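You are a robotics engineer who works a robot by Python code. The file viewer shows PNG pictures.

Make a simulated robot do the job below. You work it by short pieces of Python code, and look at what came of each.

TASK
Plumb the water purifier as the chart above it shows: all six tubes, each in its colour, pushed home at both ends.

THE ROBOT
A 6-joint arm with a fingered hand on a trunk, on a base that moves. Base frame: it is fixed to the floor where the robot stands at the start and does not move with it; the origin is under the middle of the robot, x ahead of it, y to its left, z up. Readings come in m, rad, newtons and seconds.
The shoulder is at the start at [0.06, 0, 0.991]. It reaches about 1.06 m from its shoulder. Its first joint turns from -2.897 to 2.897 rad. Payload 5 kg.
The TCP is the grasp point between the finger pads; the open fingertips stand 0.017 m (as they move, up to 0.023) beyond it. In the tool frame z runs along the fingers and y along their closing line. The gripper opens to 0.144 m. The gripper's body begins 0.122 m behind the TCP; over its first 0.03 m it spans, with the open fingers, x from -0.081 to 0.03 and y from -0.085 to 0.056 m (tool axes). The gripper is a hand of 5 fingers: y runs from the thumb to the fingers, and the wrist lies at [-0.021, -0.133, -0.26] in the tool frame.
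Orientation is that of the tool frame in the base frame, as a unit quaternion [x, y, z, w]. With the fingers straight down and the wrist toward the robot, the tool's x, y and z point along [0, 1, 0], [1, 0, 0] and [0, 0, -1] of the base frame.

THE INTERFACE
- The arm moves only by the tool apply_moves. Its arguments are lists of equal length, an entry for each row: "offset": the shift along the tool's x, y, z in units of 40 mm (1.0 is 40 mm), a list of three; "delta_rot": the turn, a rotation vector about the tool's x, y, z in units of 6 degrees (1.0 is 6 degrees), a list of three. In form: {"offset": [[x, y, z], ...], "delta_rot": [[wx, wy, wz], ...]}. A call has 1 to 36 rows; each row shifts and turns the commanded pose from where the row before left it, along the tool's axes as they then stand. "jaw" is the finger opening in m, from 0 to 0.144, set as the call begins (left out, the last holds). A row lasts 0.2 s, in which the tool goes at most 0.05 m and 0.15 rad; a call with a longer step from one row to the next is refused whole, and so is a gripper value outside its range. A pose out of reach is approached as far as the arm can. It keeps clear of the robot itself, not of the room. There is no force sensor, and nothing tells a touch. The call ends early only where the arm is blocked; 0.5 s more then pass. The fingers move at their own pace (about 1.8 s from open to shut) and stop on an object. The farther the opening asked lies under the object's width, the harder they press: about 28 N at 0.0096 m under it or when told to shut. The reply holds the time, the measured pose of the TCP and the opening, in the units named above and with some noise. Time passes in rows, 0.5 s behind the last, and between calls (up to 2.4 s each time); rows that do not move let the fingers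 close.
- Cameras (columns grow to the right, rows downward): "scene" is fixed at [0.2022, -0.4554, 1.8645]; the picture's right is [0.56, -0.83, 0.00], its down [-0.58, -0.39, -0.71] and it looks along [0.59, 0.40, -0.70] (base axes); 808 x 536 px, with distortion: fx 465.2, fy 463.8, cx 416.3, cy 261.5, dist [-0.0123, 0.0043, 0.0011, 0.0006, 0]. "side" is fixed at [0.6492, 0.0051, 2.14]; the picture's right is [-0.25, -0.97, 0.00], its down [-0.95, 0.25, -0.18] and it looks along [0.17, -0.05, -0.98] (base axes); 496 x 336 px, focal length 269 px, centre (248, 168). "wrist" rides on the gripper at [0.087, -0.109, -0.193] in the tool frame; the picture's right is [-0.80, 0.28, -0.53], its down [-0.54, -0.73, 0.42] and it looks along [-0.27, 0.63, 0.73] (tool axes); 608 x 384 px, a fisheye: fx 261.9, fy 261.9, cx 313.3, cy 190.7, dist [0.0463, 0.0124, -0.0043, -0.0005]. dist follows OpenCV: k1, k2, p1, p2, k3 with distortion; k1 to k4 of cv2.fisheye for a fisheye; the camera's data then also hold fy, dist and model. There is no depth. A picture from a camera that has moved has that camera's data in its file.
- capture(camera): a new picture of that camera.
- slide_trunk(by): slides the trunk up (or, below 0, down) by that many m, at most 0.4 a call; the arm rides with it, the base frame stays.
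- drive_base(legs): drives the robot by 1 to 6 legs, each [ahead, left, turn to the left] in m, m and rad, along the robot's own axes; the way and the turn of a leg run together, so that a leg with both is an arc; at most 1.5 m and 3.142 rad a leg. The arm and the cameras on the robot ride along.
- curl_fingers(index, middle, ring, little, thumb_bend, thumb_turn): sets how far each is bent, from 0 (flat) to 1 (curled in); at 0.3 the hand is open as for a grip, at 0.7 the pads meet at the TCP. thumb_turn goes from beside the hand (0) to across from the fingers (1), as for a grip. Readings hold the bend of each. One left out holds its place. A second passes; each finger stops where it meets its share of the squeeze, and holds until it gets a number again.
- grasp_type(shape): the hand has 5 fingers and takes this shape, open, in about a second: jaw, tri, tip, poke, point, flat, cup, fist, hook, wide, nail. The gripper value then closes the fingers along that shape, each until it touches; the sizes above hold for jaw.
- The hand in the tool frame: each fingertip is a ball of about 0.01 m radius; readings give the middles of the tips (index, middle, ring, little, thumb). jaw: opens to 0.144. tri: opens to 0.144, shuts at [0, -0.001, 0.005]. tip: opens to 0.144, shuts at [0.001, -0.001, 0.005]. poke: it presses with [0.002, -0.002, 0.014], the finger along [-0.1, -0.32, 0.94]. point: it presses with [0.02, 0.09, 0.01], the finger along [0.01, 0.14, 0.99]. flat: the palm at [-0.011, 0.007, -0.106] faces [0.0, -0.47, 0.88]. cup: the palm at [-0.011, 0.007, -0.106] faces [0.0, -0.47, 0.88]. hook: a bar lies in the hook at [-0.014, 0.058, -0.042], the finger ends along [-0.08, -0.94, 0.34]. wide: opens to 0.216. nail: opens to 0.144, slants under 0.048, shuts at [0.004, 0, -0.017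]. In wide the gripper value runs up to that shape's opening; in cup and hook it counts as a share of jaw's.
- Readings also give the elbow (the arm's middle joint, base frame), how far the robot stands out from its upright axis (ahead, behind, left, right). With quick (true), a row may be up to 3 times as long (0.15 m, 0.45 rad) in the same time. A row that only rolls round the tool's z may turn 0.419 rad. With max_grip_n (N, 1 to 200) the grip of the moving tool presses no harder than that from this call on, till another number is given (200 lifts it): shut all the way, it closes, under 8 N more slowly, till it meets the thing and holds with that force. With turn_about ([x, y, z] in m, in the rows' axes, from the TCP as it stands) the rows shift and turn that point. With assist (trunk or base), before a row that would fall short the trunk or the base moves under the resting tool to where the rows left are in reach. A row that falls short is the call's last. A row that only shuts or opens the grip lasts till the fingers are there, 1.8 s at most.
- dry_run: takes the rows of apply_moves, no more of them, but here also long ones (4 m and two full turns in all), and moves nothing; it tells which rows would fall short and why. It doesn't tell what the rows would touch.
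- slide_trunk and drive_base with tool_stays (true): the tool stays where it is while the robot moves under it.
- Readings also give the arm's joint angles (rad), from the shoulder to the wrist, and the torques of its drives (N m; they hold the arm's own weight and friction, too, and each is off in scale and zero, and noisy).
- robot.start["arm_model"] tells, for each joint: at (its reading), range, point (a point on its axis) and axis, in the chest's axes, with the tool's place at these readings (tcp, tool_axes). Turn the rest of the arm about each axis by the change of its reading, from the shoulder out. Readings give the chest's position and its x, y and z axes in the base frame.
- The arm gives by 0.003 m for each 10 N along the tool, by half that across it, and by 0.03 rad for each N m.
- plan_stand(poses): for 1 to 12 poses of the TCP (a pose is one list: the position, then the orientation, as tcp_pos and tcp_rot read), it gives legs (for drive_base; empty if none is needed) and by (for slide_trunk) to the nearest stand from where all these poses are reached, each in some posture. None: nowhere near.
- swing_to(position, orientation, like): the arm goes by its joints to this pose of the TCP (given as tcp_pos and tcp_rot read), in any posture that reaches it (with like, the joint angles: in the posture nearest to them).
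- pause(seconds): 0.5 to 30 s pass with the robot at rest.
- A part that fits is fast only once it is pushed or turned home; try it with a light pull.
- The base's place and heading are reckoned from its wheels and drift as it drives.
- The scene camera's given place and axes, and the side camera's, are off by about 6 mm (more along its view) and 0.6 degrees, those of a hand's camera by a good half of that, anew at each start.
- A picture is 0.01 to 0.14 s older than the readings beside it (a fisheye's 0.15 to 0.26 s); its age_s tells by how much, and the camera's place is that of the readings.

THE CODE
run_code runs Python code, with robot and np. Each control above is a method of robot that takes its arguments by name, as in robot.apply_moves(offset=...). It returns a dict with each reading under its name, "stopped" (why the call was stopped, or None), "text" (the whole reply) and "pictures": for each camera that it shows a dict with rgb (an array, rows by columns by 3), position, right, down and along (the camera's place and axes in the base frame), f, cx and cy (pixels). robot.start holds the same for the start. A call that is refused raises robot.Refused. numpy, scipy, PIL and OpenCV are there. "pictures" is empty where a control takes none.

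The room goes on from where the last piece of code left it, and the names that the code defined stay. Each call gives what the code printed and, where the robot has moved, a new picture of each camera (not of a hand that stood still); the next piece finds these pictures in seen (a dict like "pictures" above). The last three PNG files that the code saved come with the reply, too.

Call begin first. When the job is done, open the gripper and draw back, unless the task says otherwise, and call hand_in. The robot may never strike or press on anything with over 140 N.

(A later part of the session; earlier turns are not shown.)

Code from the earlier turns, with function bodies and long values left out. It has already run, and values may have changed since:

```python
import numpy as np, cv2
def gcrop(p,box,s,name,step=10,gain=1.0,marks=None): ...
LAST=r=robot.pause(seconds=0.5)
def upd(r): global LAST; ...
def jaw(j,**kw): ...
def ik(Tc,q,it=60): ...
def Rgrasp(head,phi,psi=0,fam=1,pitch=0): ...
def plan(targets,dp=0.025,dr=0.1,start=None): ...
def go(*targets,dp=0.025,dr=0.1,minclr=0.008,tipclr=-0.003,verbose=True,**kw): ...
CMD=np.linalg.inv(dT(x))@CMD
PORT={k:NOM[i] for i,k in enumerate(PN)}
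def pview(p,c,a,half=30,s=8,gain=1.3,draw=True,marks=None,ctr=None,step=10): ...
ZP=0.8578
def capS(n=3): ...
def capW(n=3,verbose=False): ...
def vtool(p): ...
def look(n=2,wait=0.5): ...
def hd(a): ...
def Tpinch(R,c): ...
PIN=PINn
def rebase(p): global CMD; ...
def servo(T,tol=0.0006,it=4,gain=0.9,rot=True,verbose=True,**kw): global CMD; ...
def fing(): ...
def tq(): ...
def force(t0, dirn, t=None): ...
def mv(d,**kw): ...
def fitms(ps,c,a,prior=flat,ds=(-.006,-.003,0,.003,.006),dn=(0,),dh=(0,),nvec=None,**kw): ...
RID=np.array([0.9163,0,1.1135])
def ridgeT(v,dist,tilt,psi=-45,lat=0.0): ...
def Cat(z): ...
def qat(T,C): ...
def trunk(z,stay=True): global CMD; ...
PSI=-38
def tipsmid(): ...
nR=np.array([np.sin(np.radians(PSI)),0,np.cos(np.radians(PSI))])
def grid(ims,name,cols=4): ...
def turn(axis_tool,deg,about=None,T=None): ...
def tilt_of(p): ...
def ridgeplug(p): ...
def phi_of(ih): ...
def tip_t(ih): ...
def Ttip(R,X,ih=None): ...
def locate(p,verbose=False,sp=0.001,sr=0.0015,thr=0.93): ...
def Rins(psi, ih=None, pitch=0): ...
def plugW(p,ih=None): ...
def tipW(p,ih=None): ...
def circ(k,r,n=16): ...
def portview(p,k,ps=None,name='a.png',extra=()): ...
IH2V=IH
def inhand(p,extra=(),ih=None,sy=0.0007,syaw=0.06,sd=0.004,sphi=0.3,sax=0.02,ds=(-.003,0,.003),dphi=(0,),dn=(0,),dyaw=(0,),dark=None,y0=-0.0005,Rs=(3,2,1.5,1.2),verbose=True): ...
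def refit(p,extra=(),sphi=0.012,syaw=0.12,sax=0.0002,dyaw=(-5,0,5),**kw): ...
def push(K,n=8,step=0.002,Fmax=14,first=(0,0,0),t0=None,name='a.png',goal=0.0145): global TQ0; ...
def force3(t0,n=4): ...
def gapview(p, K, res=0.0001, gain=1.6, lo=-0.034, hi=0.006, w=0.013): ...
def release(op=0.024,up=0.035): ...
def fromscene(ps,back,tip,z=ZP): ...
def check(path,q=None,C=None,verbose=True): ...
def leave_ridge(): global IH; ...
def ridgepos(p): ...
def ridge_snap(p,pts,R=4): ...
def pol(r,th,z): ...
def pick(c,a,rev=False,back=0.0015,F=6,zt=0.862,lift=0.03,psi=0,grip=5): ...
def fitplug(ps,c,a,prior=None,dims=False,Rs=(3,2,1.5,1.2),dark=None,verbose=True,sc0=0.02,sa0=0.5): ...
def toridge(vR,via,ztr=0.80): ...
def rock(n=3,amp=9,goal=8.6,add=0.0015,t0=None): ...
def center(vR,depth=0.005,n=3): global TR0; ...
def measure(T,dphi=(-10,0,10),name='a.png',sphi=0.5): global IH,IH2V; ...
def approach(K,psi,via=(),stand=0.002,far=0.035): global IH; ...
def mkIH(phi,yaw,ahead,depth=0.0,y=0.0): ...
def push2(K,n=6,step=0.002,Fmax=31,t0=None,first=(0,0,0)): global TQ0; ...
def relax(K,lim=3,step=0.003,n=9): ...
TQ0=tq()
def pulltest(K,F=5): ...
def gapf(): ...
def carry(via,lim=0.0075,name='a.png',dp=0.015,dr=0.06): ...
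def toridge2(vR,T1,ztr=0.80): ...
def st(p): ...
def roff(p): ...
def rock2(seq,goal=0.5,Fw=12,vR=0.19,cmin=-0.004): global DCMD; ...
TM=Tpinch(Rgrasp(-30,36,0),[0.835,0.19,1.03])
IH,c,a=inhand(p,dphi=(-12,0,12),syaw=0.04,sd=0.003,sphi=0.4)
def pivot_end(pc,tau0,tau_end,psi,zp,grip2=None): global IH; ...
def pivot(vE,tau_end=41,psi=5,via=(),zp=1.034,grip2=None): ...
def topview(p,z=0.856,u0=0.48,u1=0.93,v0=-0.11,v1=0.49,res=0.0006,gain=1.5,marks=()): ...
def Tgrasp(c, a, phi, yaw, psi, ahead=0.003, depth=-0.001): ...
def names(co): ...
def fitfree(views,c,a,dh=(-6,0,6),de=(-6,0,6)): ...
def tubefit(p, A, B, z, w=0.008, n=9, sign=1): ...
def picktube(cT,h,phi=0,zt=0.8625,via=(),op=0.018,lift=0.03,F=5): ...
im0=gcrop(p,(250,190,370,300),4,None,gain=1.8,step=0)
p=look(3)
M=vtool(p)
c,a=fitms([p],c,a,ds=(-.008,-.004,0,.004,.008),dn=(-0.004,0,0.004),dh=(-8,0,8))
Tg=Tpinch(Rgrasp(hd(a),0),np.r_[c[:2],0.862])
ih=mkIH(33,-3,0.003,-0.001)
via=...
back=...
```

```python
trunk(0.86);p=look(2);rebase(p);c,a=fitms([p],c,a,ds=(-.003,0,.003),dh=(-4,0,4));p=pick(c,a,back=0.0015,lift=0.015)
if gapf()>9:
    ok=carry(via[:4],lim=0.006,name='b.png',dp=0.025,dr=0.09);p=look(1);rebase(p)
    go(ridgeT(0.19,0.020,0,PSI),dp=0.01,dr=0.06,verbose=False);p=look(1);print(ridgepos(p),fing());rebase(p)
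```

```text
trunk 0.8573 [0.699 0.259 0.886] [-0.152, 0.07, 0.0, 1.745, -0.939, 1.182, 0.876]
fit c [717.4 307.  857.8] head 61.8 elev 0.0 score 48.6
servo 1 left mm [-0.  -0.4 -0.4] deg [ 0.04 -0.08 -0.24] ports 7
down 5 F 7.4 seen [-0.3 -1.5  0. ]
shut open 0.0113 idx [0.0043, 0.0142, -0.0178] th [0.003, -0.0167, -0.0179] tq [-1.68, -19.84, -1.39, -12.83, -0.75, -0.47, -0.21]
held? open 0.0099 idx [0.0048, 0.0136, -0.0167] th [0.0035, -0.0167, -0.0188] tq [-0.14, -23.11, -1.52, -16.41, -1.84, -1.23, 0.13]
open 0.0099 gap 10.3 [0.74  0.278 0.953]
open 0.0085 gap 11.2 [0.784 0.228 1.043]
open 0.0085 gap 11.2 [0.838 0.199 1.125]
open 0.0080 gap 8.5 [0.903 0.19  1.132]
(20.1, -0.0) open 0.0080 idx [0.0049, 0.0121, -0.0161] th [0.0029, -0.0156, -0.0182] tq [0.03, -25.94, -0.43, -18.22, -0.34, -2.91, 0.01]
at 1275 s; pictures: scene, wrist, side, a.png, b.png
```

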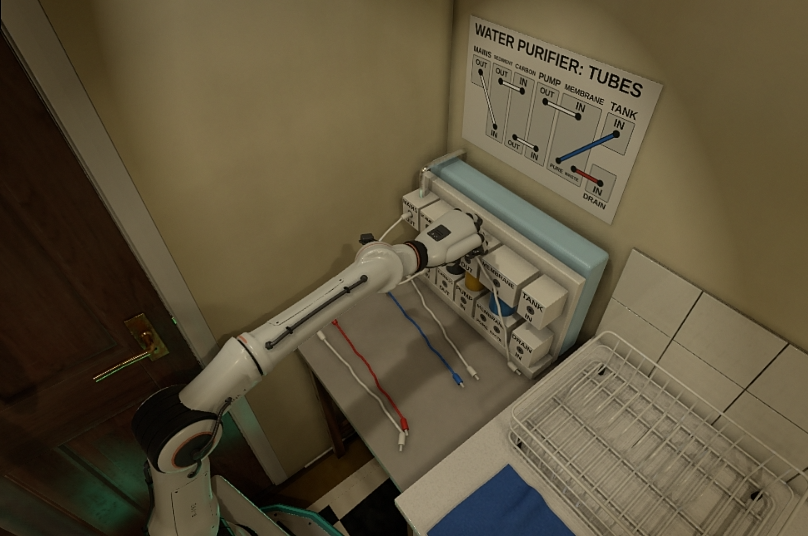

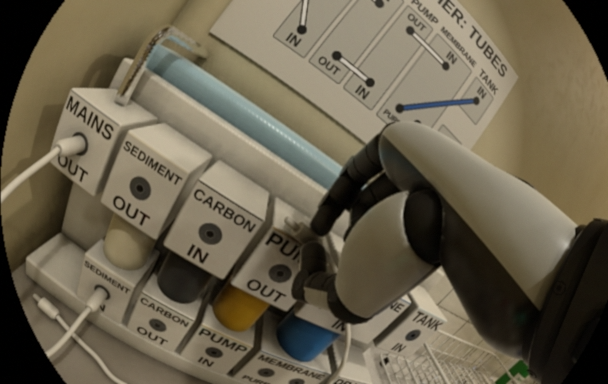

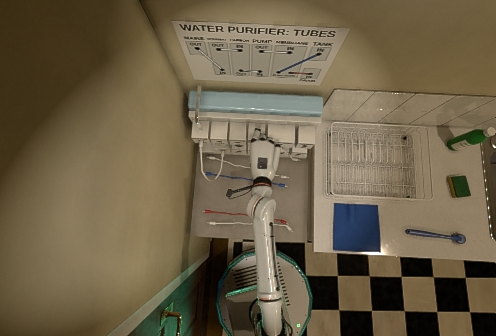

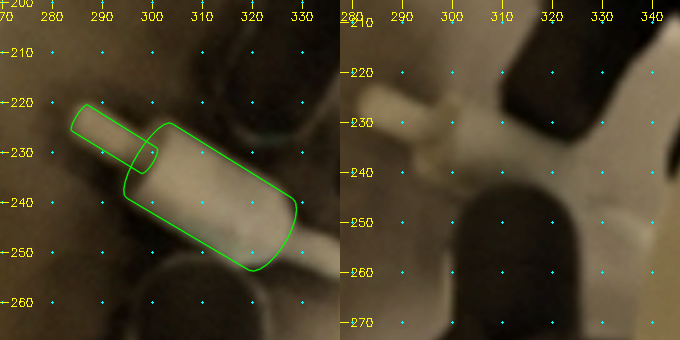

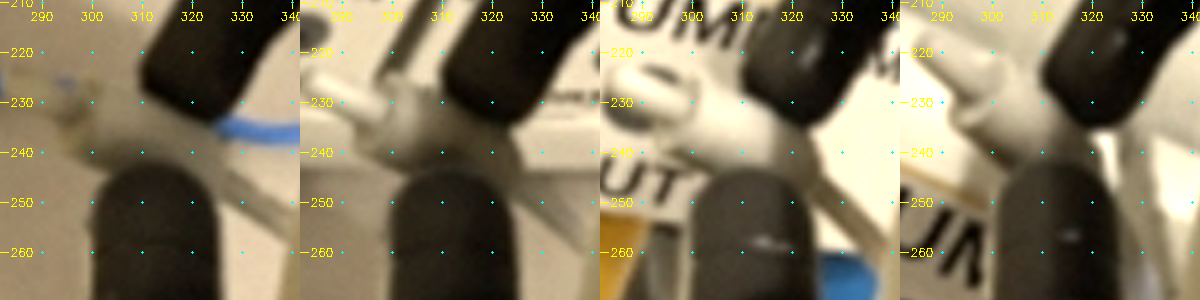

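```python
TR0=tq()
def rstep(seq,vR=0.19,name='a.png'):
    ims=[]
    for tl,dc in seq:
        go(ridgeT(vR,dc/1000,tl,PSI),minclr=-0.015,tipclr=-0.02,verbose=False,dr=0.04,dp=0.002);p=look(2,0.5);d=ridgepos(p)
        print('tilt %.0f cmd %.1f: d %.1f off %.1f lat %.1f F %.1f open %.1f gap %.1f'%(tl,dc,d[0],roff(p),d[1],force(TR0,nR),LAST['opening']*1000,gapf()));ims.append(pview(p,*ridgeplug(p),28,5,gain=1.5))
        if gapf()<3.5: print('LOST?');break
    grid(ims[-12:],name,6);return p
p=rstep([(0,14),(0,10),(8,9.5),(16,9)])
```

```text
tilt 0 cmd 14.0: d 15.7 off 8.9 lat 0.9 F 2.0 open 8.5 gap 8.4
tilt 0 cmd 10.0: d 14.7 off 7.8 lat 1.1 F 4.9 open 9.2 gap 8.8
tilt 8 cmd 9.5: d 14.2 off 7.4 lat 1.3 F 2.7 open 9.0 gap 8.8
tilt 16 cmd 9.0: d 13.3 off 6.4 lat 1.7 F 5.2 open 9.0 gap 8.5
at 1281 s; pictures: scene, wrist, side, a.png
```

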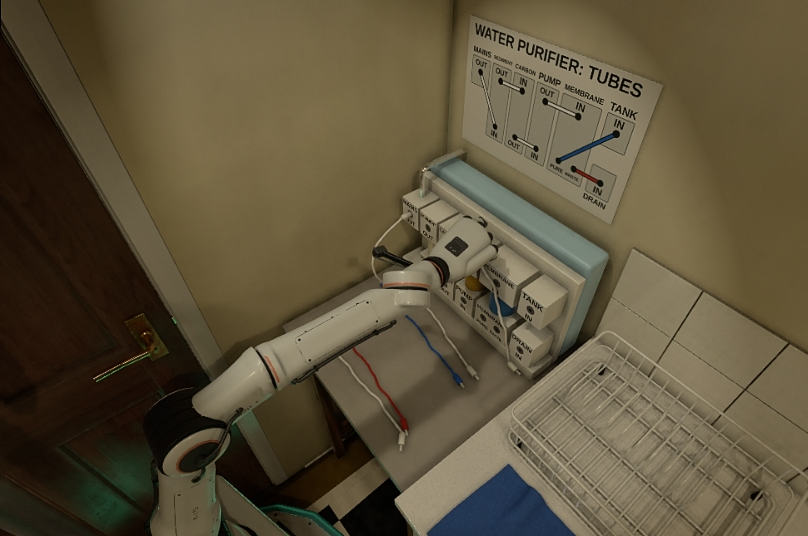

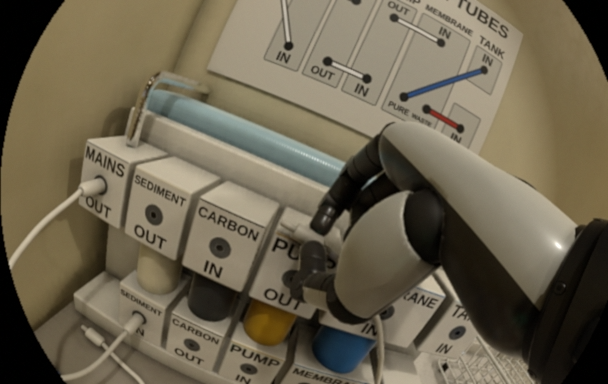

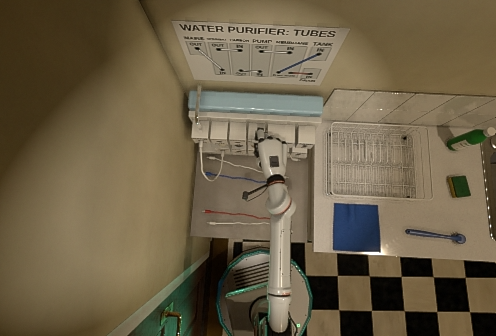

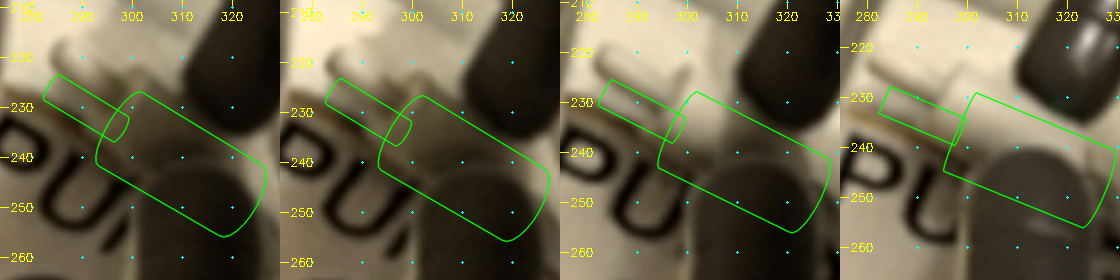

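```python
def rfit(p):
    global IH
    IH,c,a=inhand(p,ds=(-0.002,0.002),dphi=(-10,0,10),dn=(-0.002,0.002),syaw=0.05,sd=0.004,sphi=0.5,y0=(LAST['fingertips'][0][1]+LAST['fingertips'][4][1])/2+0.0007,sy=0.0004);return pview(p,c,a,28,5,gain=1.5)
IH=mkIH(0,0,0.004,0.004);im0=rfit(p)
p=rstep([(24,8),(32,7)]);grid([im0,rfit(p)],'b.png')
```

```text
in hand c [ 10.3  -0.2 -10.7] phi 13.5 yaw 5.9 depth 4.5 ahead 8.0 score 22.0
tilt 24 cmd 8.0: d 14.4 off 7.3 lat 1.5 F 0.0 open 8.2 gap 9.7
tilt 32 cmd 7.0: d 13.1 off 7.0 lat 2.2 F -3.4 open 8.3 gap 9.2
in hand c [  9.8  -1.9 -11.3] phi 22.7 yaw 5.7 depth 2.9 ahead 7.8 score 24.9
at 1285 s; pictures: scene, wrist, side, a.png, b.png
```

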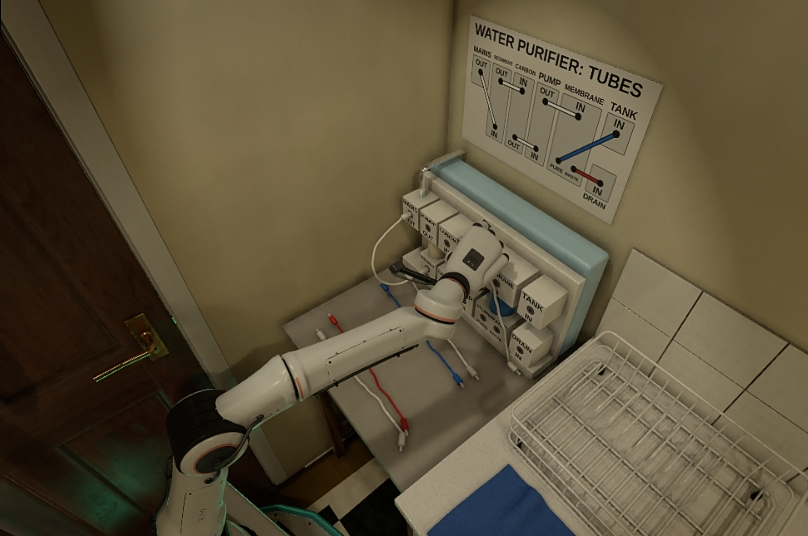

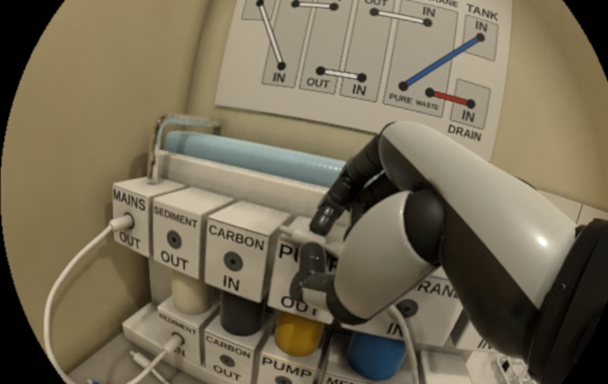

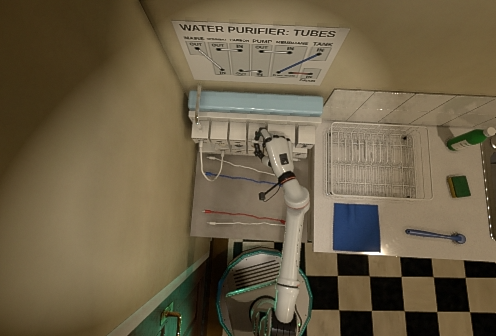

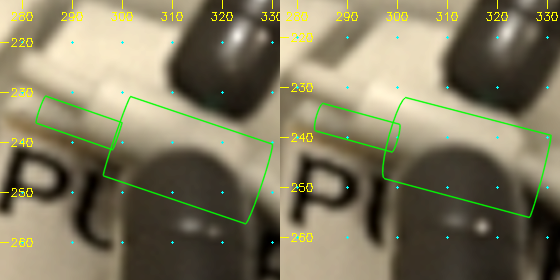

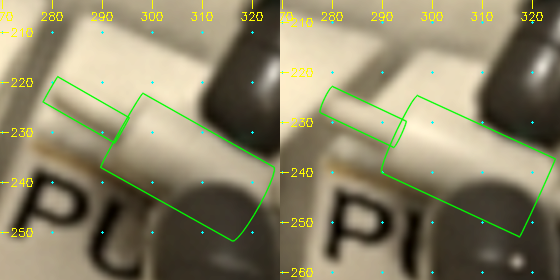

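```python
def rstep(seq,name='a.png'):
    ims=[]
    for tl,dc,vR in seq:
        go(ridgeT(vR,dc/1000,tl,PSI),minclr=-0.015,tipclr=-0.02,verbose=False,dr=0.04,dp=0.002);p=look(2,0.5);d=ridgepos(p)
        print('tilt %.0f cmd %.1f: d %.1f lat %.1f v %.1f open %.1f gap %.1f |'%(tl,dc,d[0],d[1],(vtool(p)@np.r_[PIN,1])[1]*1000,LAST['opening']*1000,gapf()),end=' ');ims.append(rfit(p))
        if gapf()<3.5: print('LOST?');break
    grid(ims[-12:],name,6);return p
p=rstep([(26,5.5,0.194),(20,5,0.197),(27,4.5,0.199)])
```

```text
tilt 26 cmd 5.5: d 12.7 lat 1.1 v 191.8 open 8.7 gap 9.7 | in hand c [  8.8  -1.8 -11.8] phi 27.0 yaw 7.5 depth 2.3 ahead 6.9 score 29.0
tilt 20 cmd 5.0: d 11.6 lat 0.7 v 195.6 open 8.8 gap 9.3 | in hand c [  8.8  -1.5 -11.4] phi 19.9 yaw 3.2 depth 3.5 ahead 6.9 score 28.1
tilt 27 cmd 4.5: d 10.7 lat 0.1 v 197.0 open 9.1 gap 10.4 | in hand c [  8.8  -2.  -10.9] phi 18.7 yaw -0.5 depth 4.1 ahead 7.0 score 30.8
at 1289 s; pictures: scene, wrist, side, a.png
```

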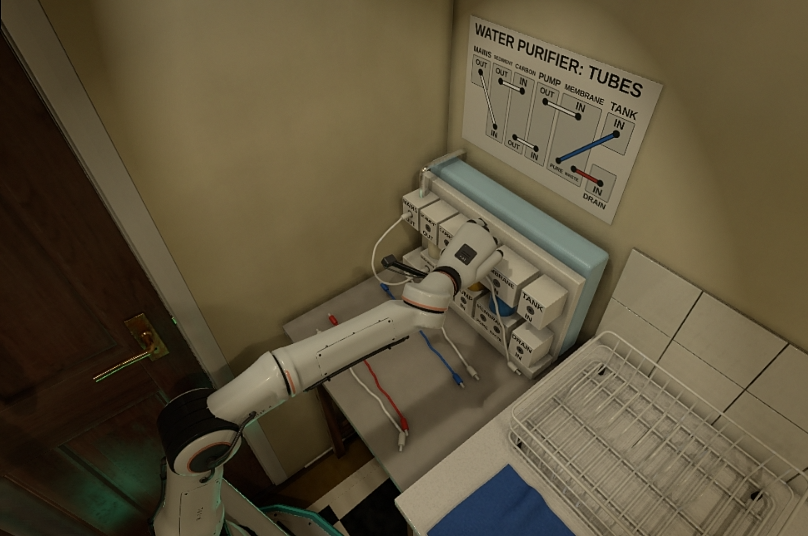

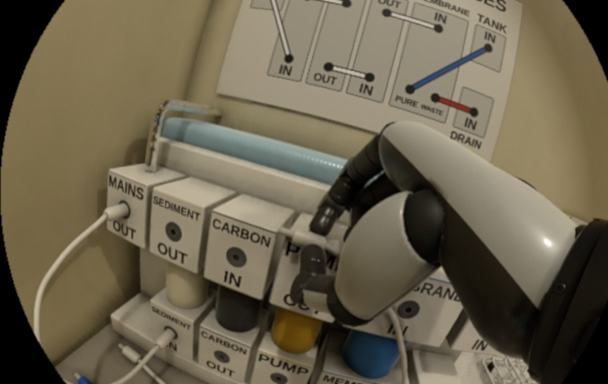

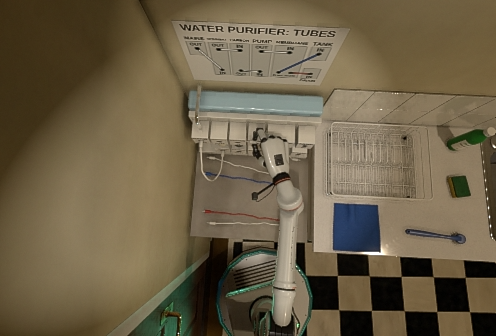

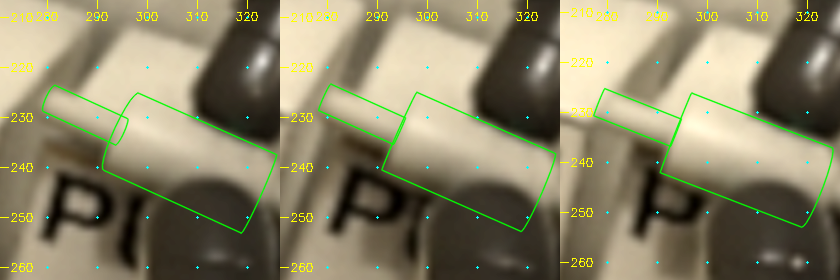

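```python
def ridgeplug(p):
    M=vtool(p);pc=(M@np.r_[IH[0],1])[:3];return RID+nR*0.0073+[0,pc[1],0],np.array([0,1.,0])
p=rstep([(35,4,0.197),(28,3.5,0.196),(36,3,0.196)]);grid([pview(p,*ridgeplug(p),28,6,gain=1.4)],'b.png')
```

```text
tilt 35 cmd 4.0: d 8.8 lat -0.5 v 196.8 open 8.2 gap 11.8 | in hand c [ 10.   -2.5 -12.4] phi 6.7 yaw -5.0 depth 3.8 ahead 7.1 score 34.0
tilt 28 cmd 3.5: d 8.4 lat -0.3 v 196.5 open 9.4 gap 11.8 | in hand c [ 10.8  -2.6 -14.3] phi 10.5 yaw -3.6 depth 1.3 ahead 7.7 score 32.5
tilt 36 cmd 3.0: d 8.1 lat 0.1 v 196.0 open 9.4 gap 12.1 | in hand c [ 10.9  -2.7 -14.8] phi 7.7 yaw -4.8 depth 1.1 ahead 7.7 score 32.7
at 1294 s; pictures: scene, wrist, side, a.png, b.png
```

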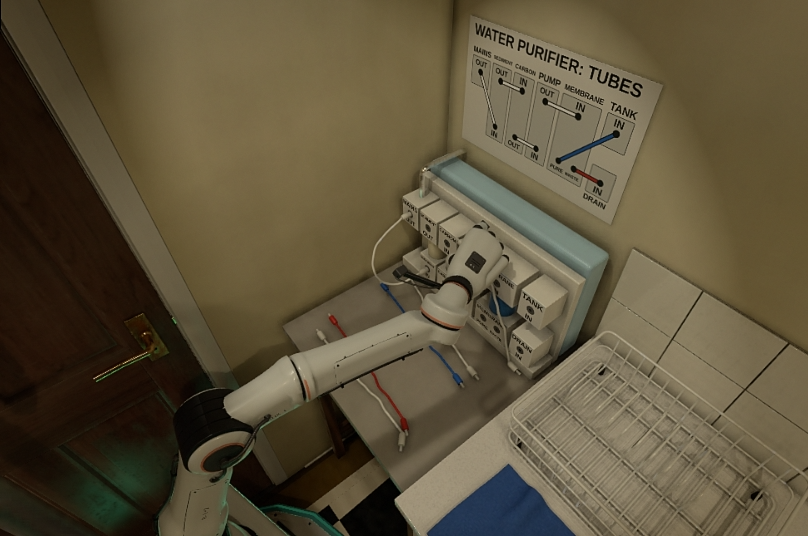

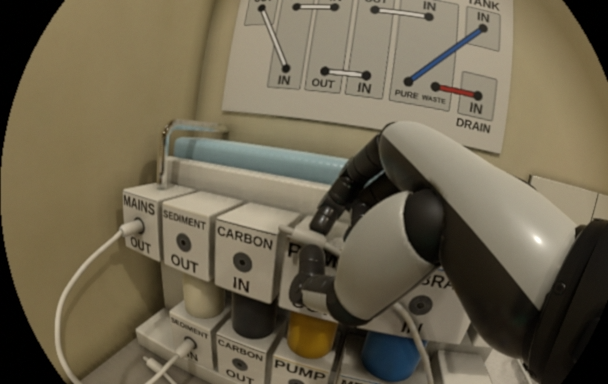

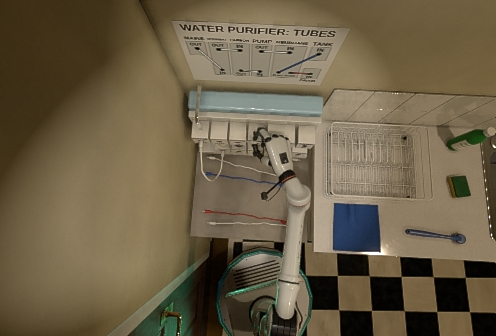

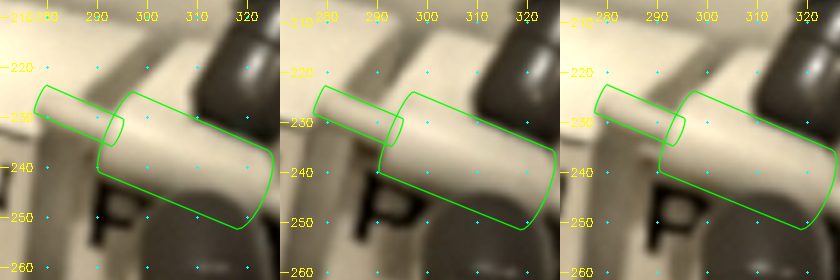

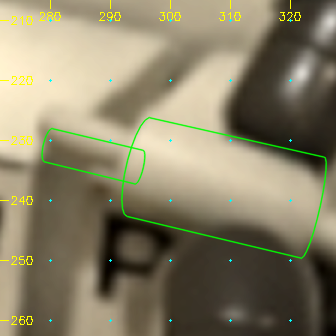

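```python
jaw(0.0,max_grip_n=8);mv(nR*0.012,dp=0.004);mv(nR*0.03,dp=0.01);p=look(2);rebase(p);print(fing(),gapf());grid([rfit(p)],'b.png')
go(Tpinch(Rgrasp(50,30,-10),[0.81,0.17,1.12]),dp=0.02,dr=0.08,verbose=False);trunk(1.05);p=look(1);rebase(p)
go(Tpinch(Rgrasp(10,35,3),[0.78,0.12,1.16]),Tpinch(Rgrasp(0,35,3),[0.80,0.13,1.09]),dp=0.025,dr=0.08,verbose=False);p=measure(TM,dphi=(-12,-4,4))
```

```text
open 0.0082 idx [0.0045, 0.0141, -0.0158] th [0.0022, -0.0164, -0.0177] tq [0.08, -25.9, -0.75, -19.03, 2.22, 0.23, 0.02] 10.5
in hand c [  9.1  -0.8 -14. ] phi 15.3 yaw -7.3 depth 1.4 ahead 6.2 score 36.4
trunk 1.0495 [0.816 0.171 1.103] [0.145, 0.031, 0.0, 1.902, -0.913, 0.461, 1.499]
open 0.0088 idx [0.0057, 0.0133, -0.016] th [0.0029, -0.0165, -0.0174] tq [-0.65, -32.79, -1.26, -13.75, -2.64, -0.67, -0.08] ports 4
in hand c [ 10.6  -1.2 -14.7] phi 10.5 yaw -1.8 depth 1.0 ahead 7.4 score 71.7
at 1318 s; pictures: scene, wrist, side, b.png, a.png
```

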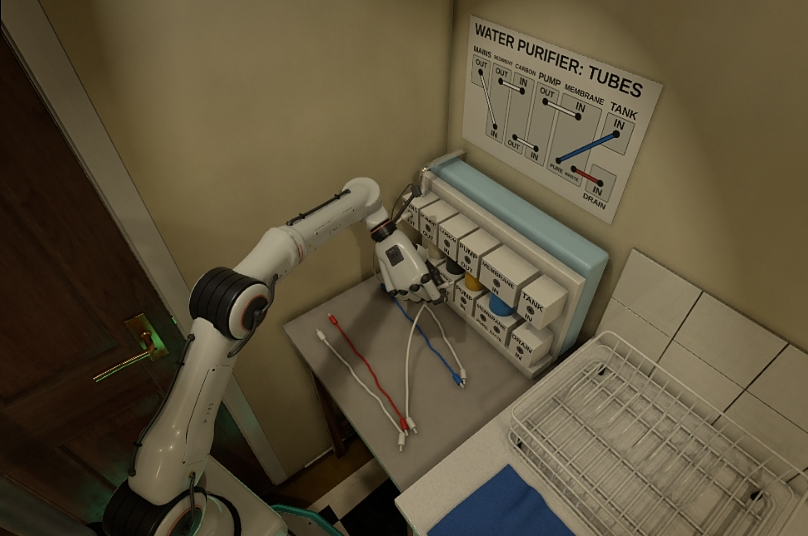

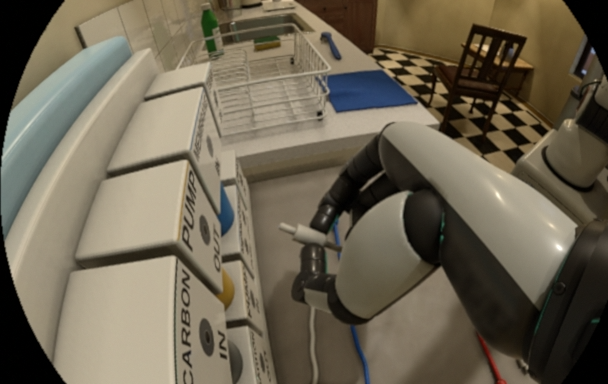

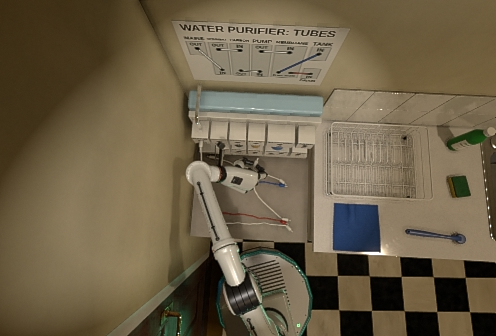

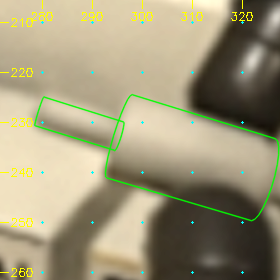

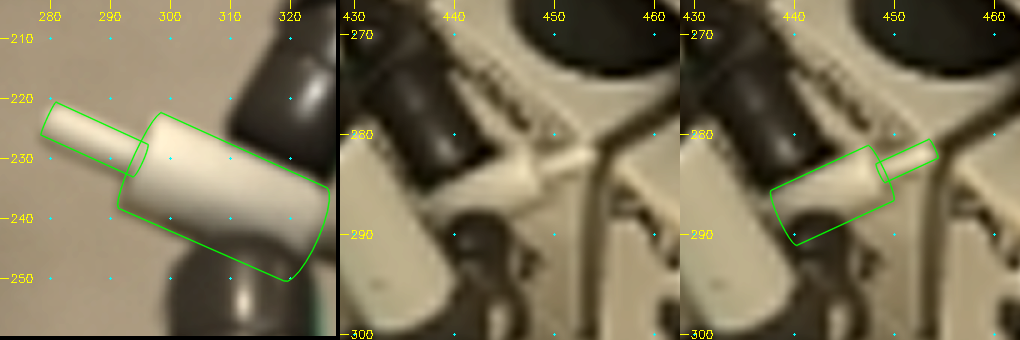

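```python
def pivot3(vE,tau_end,zp=1.032,psi=5,via=()):
    global IH
    tau0=max(phi_of(IH)+5,16);R1=Rgrasp(0,tau0,psi);Xe=np.array([0.9225,vE,1.030])
    Ta=Ttip(R1,Xe-[0.03,0,0]);go(*via,Ta,dp=0.015,dr=0.06,verbose=False);p=servo(Ta,it=2,tol=0.001)
    Tb=Ttip(R1,Xe);go(Tb,dp=0.008,minclr=0.003,tipclr=0.003,verbose=False);pc=(Tb@np.r_[PIN,1])[:3];pc[2]=min(zp,1.029)
    go(Tpinch(Rgrasp(0,tau_end,psi),pc),minclr=0.002,tipclr=0.0,verbose=False,dr=0.03);pc[2]=zp;go(Tpinch(Rgrasp(0,tau_end,psi),pc),minclr=0.002,tipclr=0.0,verbose=False,dp=0.002)
    p=look(2);print('pinch',np.round((vtool(p)@np.r_[PIN,1])[:3],4),fing(),'%.1f'%gapf())
    ah=(IH[0]-PIN)@IH[1];dp_=(IH[0]-PIN)@np.array([-IH[1][2],0,IH[1][0]]);IH=mkIH(tau_end-7,np.degrees(IH[1][1]),ah,dp_,IH[0][1]+0.0005)
    IH,c,a=inhand(p,ds=(0,),dphi=(-10,0,8),sphi=0.3,syaw=0.03,sd=0.003,sax=0.002);im=pview(p,c,a,28,6,gain=1.5)
    mv([0,0,-0.004],dp=0.004);p=look(2);IH,c,a=inhand(p,ds=(0,),dphi=(-8,0),sphi=0.3,syaw=0.03,sd=0.003,sax=0.002);grid([im,pview(p,c,a,28,6,gain=1.5)],'b.png');print('%.1f'%gapf())
    mv([-0.04,0,0],dp=0.012)
pivot3(0.135,35,zp=1.032,via=[Tpinch(Rgrasp(-10,22,3),[0.84,0.15,1.03])])
p=measure(TM,dphi=(-8,0,8))
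```

```text
servo 1 left mm [ 0.2 -0.8 -1.3] deg [ 0.18  0.19 -0.06] ports 1
pinch [0.889  0.1329 1.0315] open 0.0081 idx [0.0051, 0.0142, -0.0156] th [0.0037, -0.0158, -0.018] tq [-0.57, -30.56, -1.22, -16.4, -2.56, -0.94, -0.03] 10.0
in hand c [  9.1  -0.9 -11.9] phi 33.8 yaw -0.4 depth 1.1 ahead 7.5 score 23.5
in hand c [  9.7  -1.1 -13.2] phi 30.1 yaw 0.9 depth 0.2 ahead 7.3 score 27.5
10.0
open 0.0076 idx [0.0037, 0.013, -0.0163] th [0.0025, -0.0169, -0.017] tq [0.07, -32.84, -1.19, -13.8, -2.68, -0.68, 0.01] ports 4
in hand c [ 10.3  -1.2 -12.6] phi 21.2 yaw -2.6 depth 1.6 ahead 8.0 score 72.0
at 1337 s; pictures: scene, wrist, side, b.png, a.png
```

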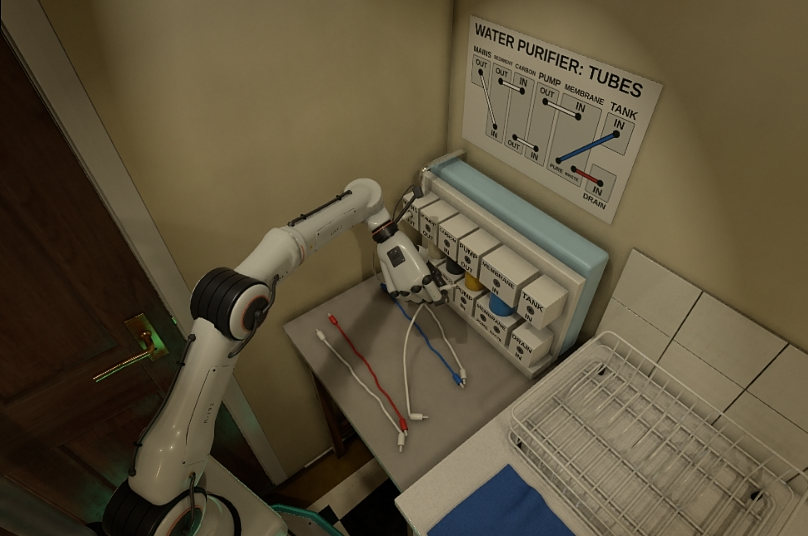

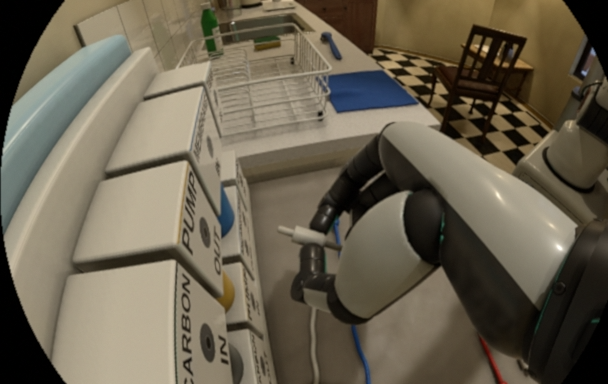

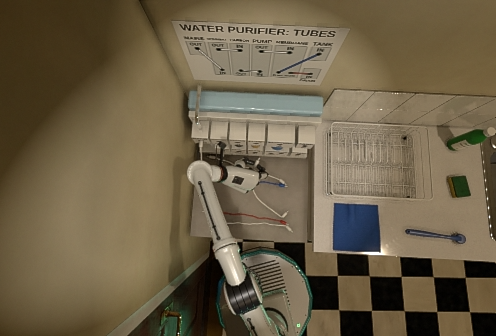

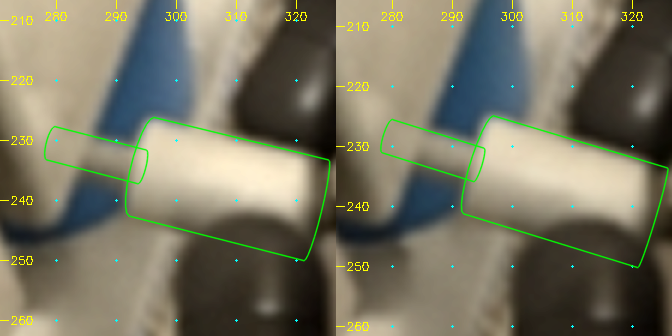

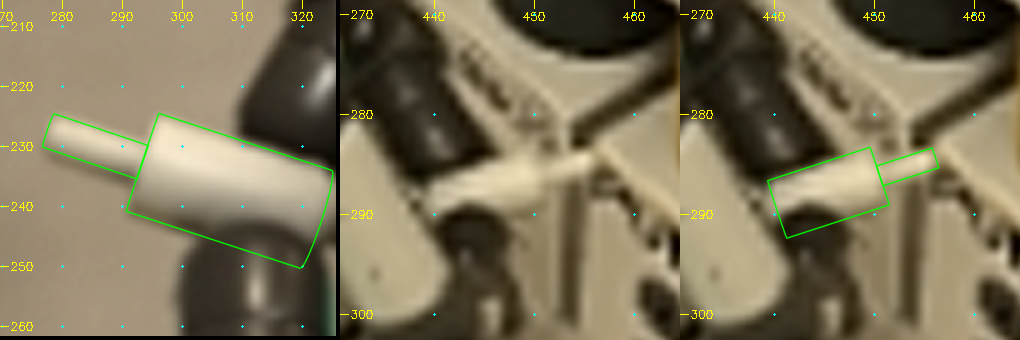

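```python
def refit2(p,extra=(),Rs=(2,1.5,1.2)):
    return inhand(p,extra,ih=IH2V,ds=(0,),dphi=(-6,0),sphi=0.15,syaw=0.015,sax=0.001,sd=0.0005,y0=IH2V[0][1],sy=0.0007,Rs=Rs)[0]
def approach2(K,psi,pitch=0,via=(),stand=0.002,far=0.035):
    global IH
    RR=lambda:Rins(psi,pitch=pitch)
    T=Ttip(RR(),PORT[K]-[far,0,0]);check(plan(list(via)+[T,Ttip(RR(),PORT[K]+[0.010,0,0])]))
    go(*via,T,dp=0.015,dr=0.06,verbose=False,minclr=0.005);p=look(2);rebase(p);IH=refit2(p,Rs=(3,2,1.5,1.2))
    T=Ttip(RR(),PORT[K]-[0.010,0,0]);go(T,dp=0.008,dr=0.04,verbose=False,minclr=0.002);p=servo(T,minclr=0.002,it=2);p=capW(3);IH=refit2(p)
    T=Ttip(RR(),PORT[K]-[stand,0,0]);go(T,dp=0.004,verbose=False,minclr=0.002);p=servo(T,minclr=0.002,it=3,tol=0.0005)
    p=capW(3,True);IH=refit2(p);print('tip-port',np.round((tipW(p)-PORT[K])*1000,1),fing())
    portview(p,K,capS(8));return p
K='carbout';p=approach2(K,15,pitch=6,via=[Tpinch(Rgrasp(-10,30,8),[0.835,0.23,0.98])])
```

```text
{'err': np.float64(0.0), 'margin': np.float64(0.73), 'maxdq': np.float64(0.14), 'minq6': np.float64(1.18), 'q': array([-0.08,  0.74,  1.24, -0.96,  1.24,  2.13]), 'tips': (0.0151, 'itip', 'pur', 8), 'body': (0.0166, 'iDIP', 'pur', 8)}
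in hand c [ 10.1  -1.4 -12.7] phi 21.5 yaw -3.0 depth 1.6 ahead 7.8 score 38.4
servo 2 left mm [-0.5 -0.2 -0.7] deg [0.   0.25 0.16] ports 5
in hand c [ 10.7  -1.5 -12.5] phi 21.5 yaw -2.7 depth 1.5 ahead 8.4 score 28.8
servo 2 left mm [ 0.  -0.3  0.1] deg [ 0.02  0.25 -0.13] ports 3
locate [('sedout', 0.94), ('carbin', 0.97), ('pumpin', 0.94)] corr mm [-0.  -0.2 -0.6] deg [-0.05  0.08  0.08] res [0.7 0.2 0.8]
in hand c [ 10.3  -1.5 -12.7] phi 19.1 yaw -3.7 depth 1.8 ahead 7.9 score 27.7
tip-port [-2.8  0.5  1.2] open 0.0076 idx [0.0037, 0.013, -0.0163] th [0.0025, -0.0169, -0.017] tq [0.2, -32.51, -0.77, -14.18, -1.84, -0.66, -0.03]
at 1348 s; pictures: scene, wrist, side, a.png
```

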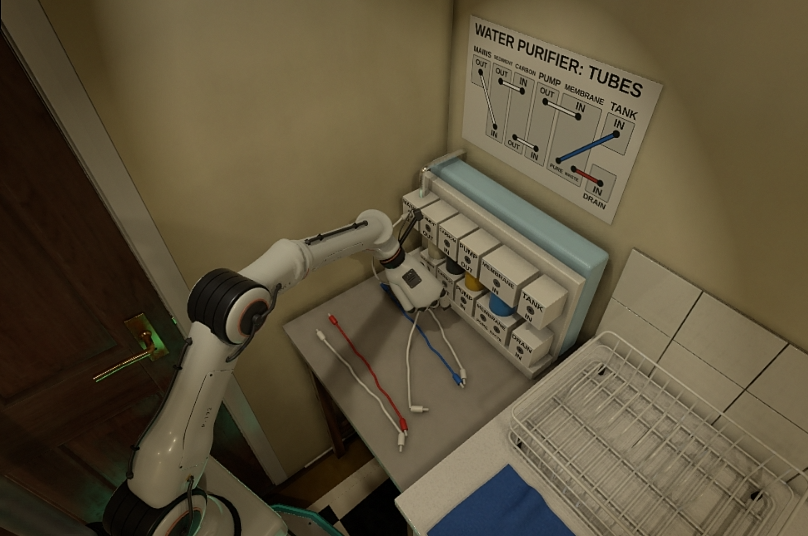

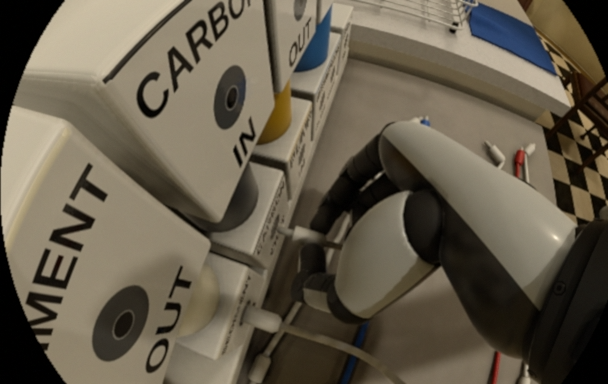

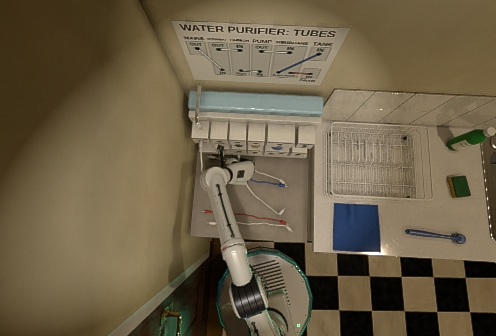

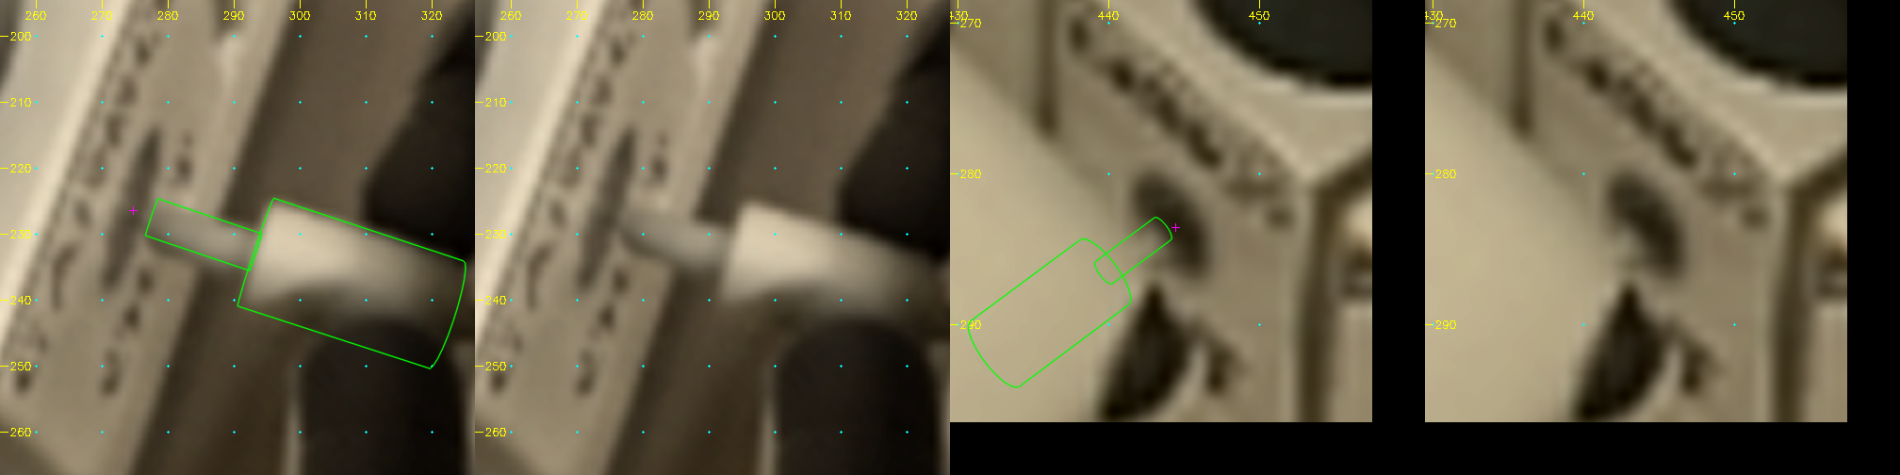

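```python
rebase(p);p=push2(K,n=6,step=0.002,Fmax=9,first=(0,-0.0003,0));print(force3(TQ0,2));grid([pview(p,*plugW(p),30,6,gain=1.5)],'b.png')
```

```text
0 [-0.4 -0.   2.3] F -0.6 open 0.0075 x 0.0037 0.0025
1 [ 1.2 -0.3  2.1] F -0.3 open 0.0075 x 0.0037 0.0025
2 [ 3.6 -1.5  2.2] F 2.4 open 0.0075 x 0.0037 0.0025
3 [ 4.3 -0.7  2.7] F 6.0 open 0.0077 x 0.0037 0.0017
4 [ 5.7 -0.9  2. ] F 8.6 open 0.0077 x 0.0037 0.0014
5 [ 8.9 -1.5  1.5] F 5.6 open 0.0074 x 0.0052 0.0014
(array([-5. , -0.8, -1.7]), array([0.4, 0.3, 0.5]))
at 1356 s; pictures: scene, wrist, side, a.png, b.png
```

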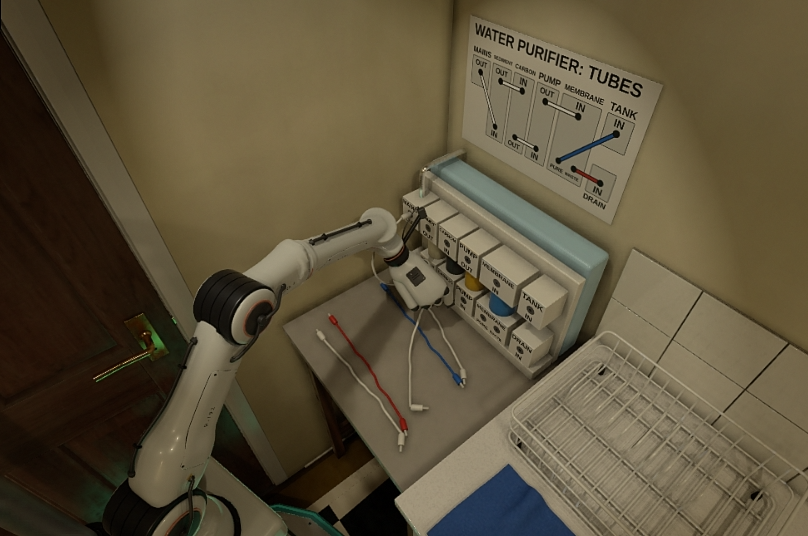

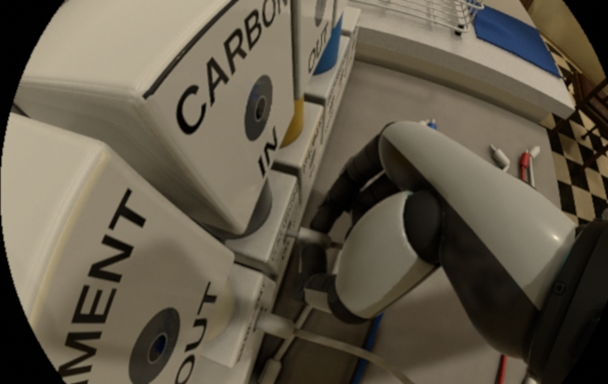

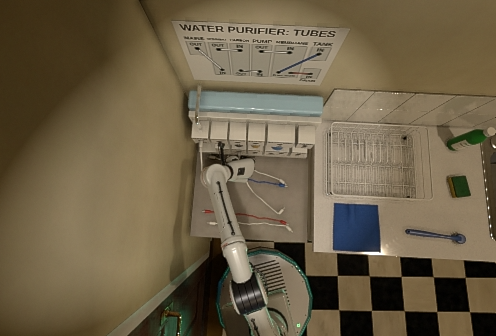

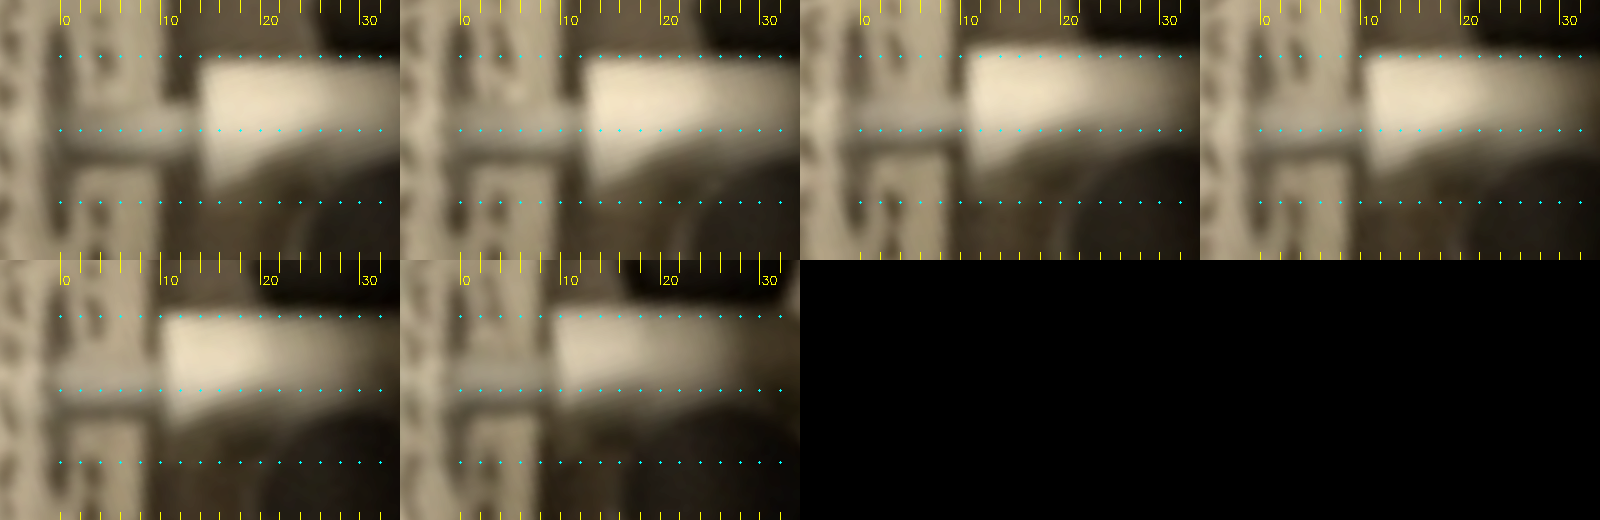

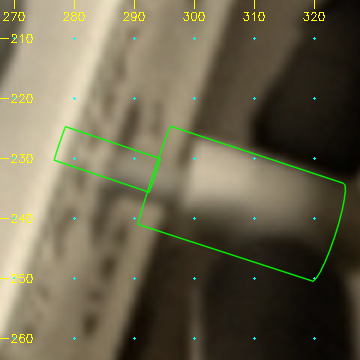

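```python
jaw(0.0,max_grip_n=16);p=look(2,0.8);print(fing(),force3(TQ0,2));im0=gapview(p,K)
p=push2(K,n=4,step=0.0015,Fmax=15,t0=1,first=(0,0.0012,0.0015));print(force3(TQ0,3));grid([im0,pview(p,*plugW(p),30,6,gain=1.5)],'b.png')
```

```text
open 0.0079 idx [0.005, 0.013, -0.017] th [0.0032, -0.0158, -0.0178] tq [0.9, -34.03, -0.6, -16.94, -2.62, -1.67, 0.18] (array([-4.7, -0. , -1.5]), array([0.4, 0.3, 0.5]))
0 [10.7  0.8  2.2] F 4.7 open 0.0078 x 0.005 0.0042
1 [11.1  0.8  2.3] F 6.7 open 0.008 x 0.005 0.0029
2 [11.7  0.2  2.9] F 8.6 open 0.0079 x 0.005 0.0029
3 [12.1  0.4  2.7] F 10.1 open 0.008 x 0.005 0.0029
(array([-9. , -1.2, -1.4]), array([0.4, 0.3, 0.5]))
at 1364 s; pictures: scene, wrist, side, a.png, b.png
```

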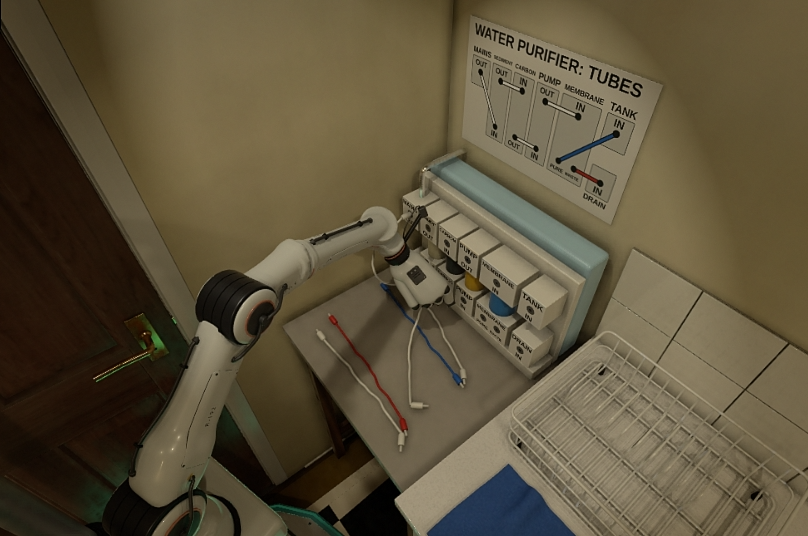

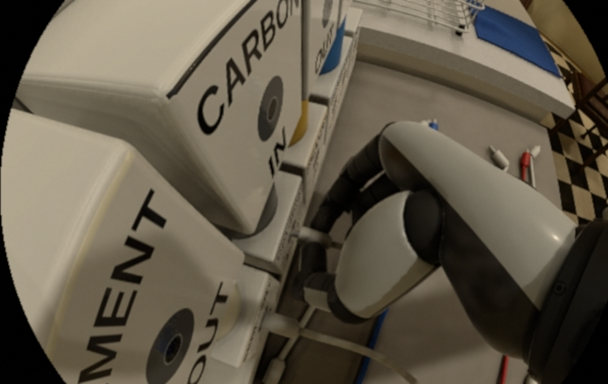

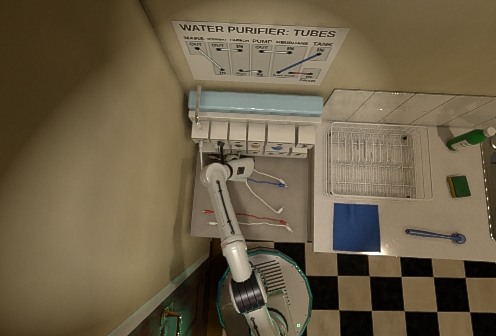

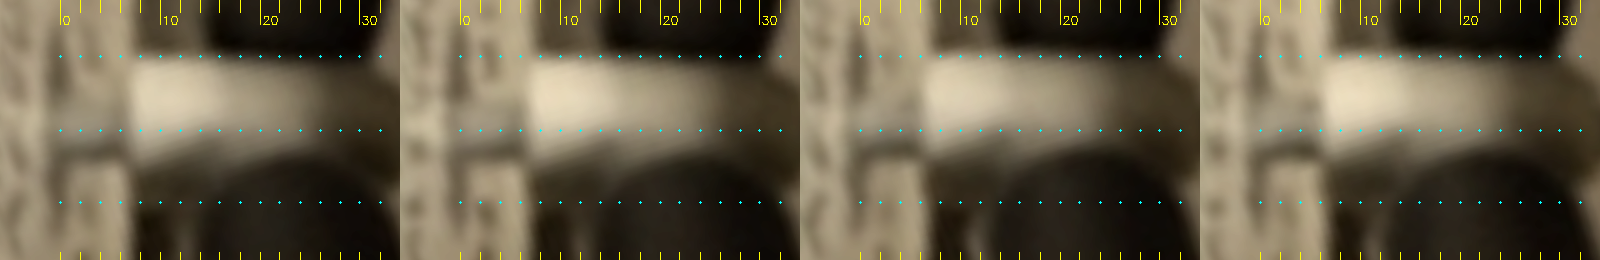

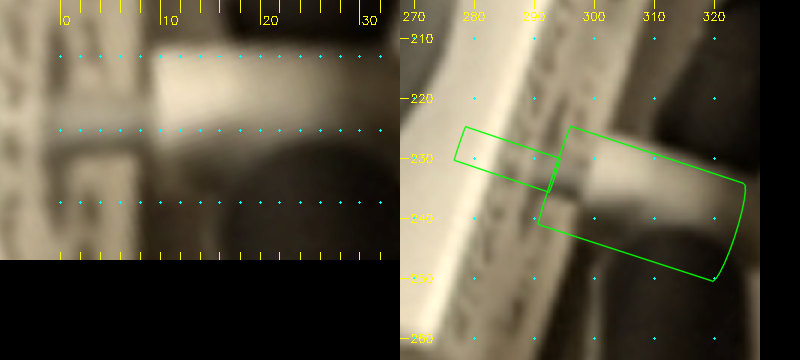

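```python
jaw(0.0,max_grip_n=25);upd(robot.pause(seconds=0.5));p=push2(K,n=8,step=0.002,Fmax=29,t0=1);print(force3(TQ0,3))
```

```text
0 [13.   0.3  1.7] F 12.5 open 0.0086 x 0.005 0.0029
1 [13.4  0.7  2.3] F 16.6 open 0.0088 x 0.005 0.0029
2 [15.6  0.2  2.6] F 17.0 open 0.0089 x 0.005 0.0013
3 [16.5  1.1  4.2] F 20.0 open 0.009 x 0.005 -0.0001
4 [18.9 -0.2  3.1] F 23.6 open 0.0091 x 0.005 -0.0005
5 [22.1  0.9  4.7] F 19.4 open 0.0091 x 0.005 -0.0005
6 [22.4  0.9  4.6] F 22.0 open 0.0092 x 0.005 -0.0005
7 [23.8  0.3  3.9] F 25.3 open 0.0096 x 0.005 -0.0017
(array([-25.6,   0.3,   1.6]), array([0.4, 0.3, 0.5]))
at 1374 s; pictures: scene, wrist, side, a.png
```

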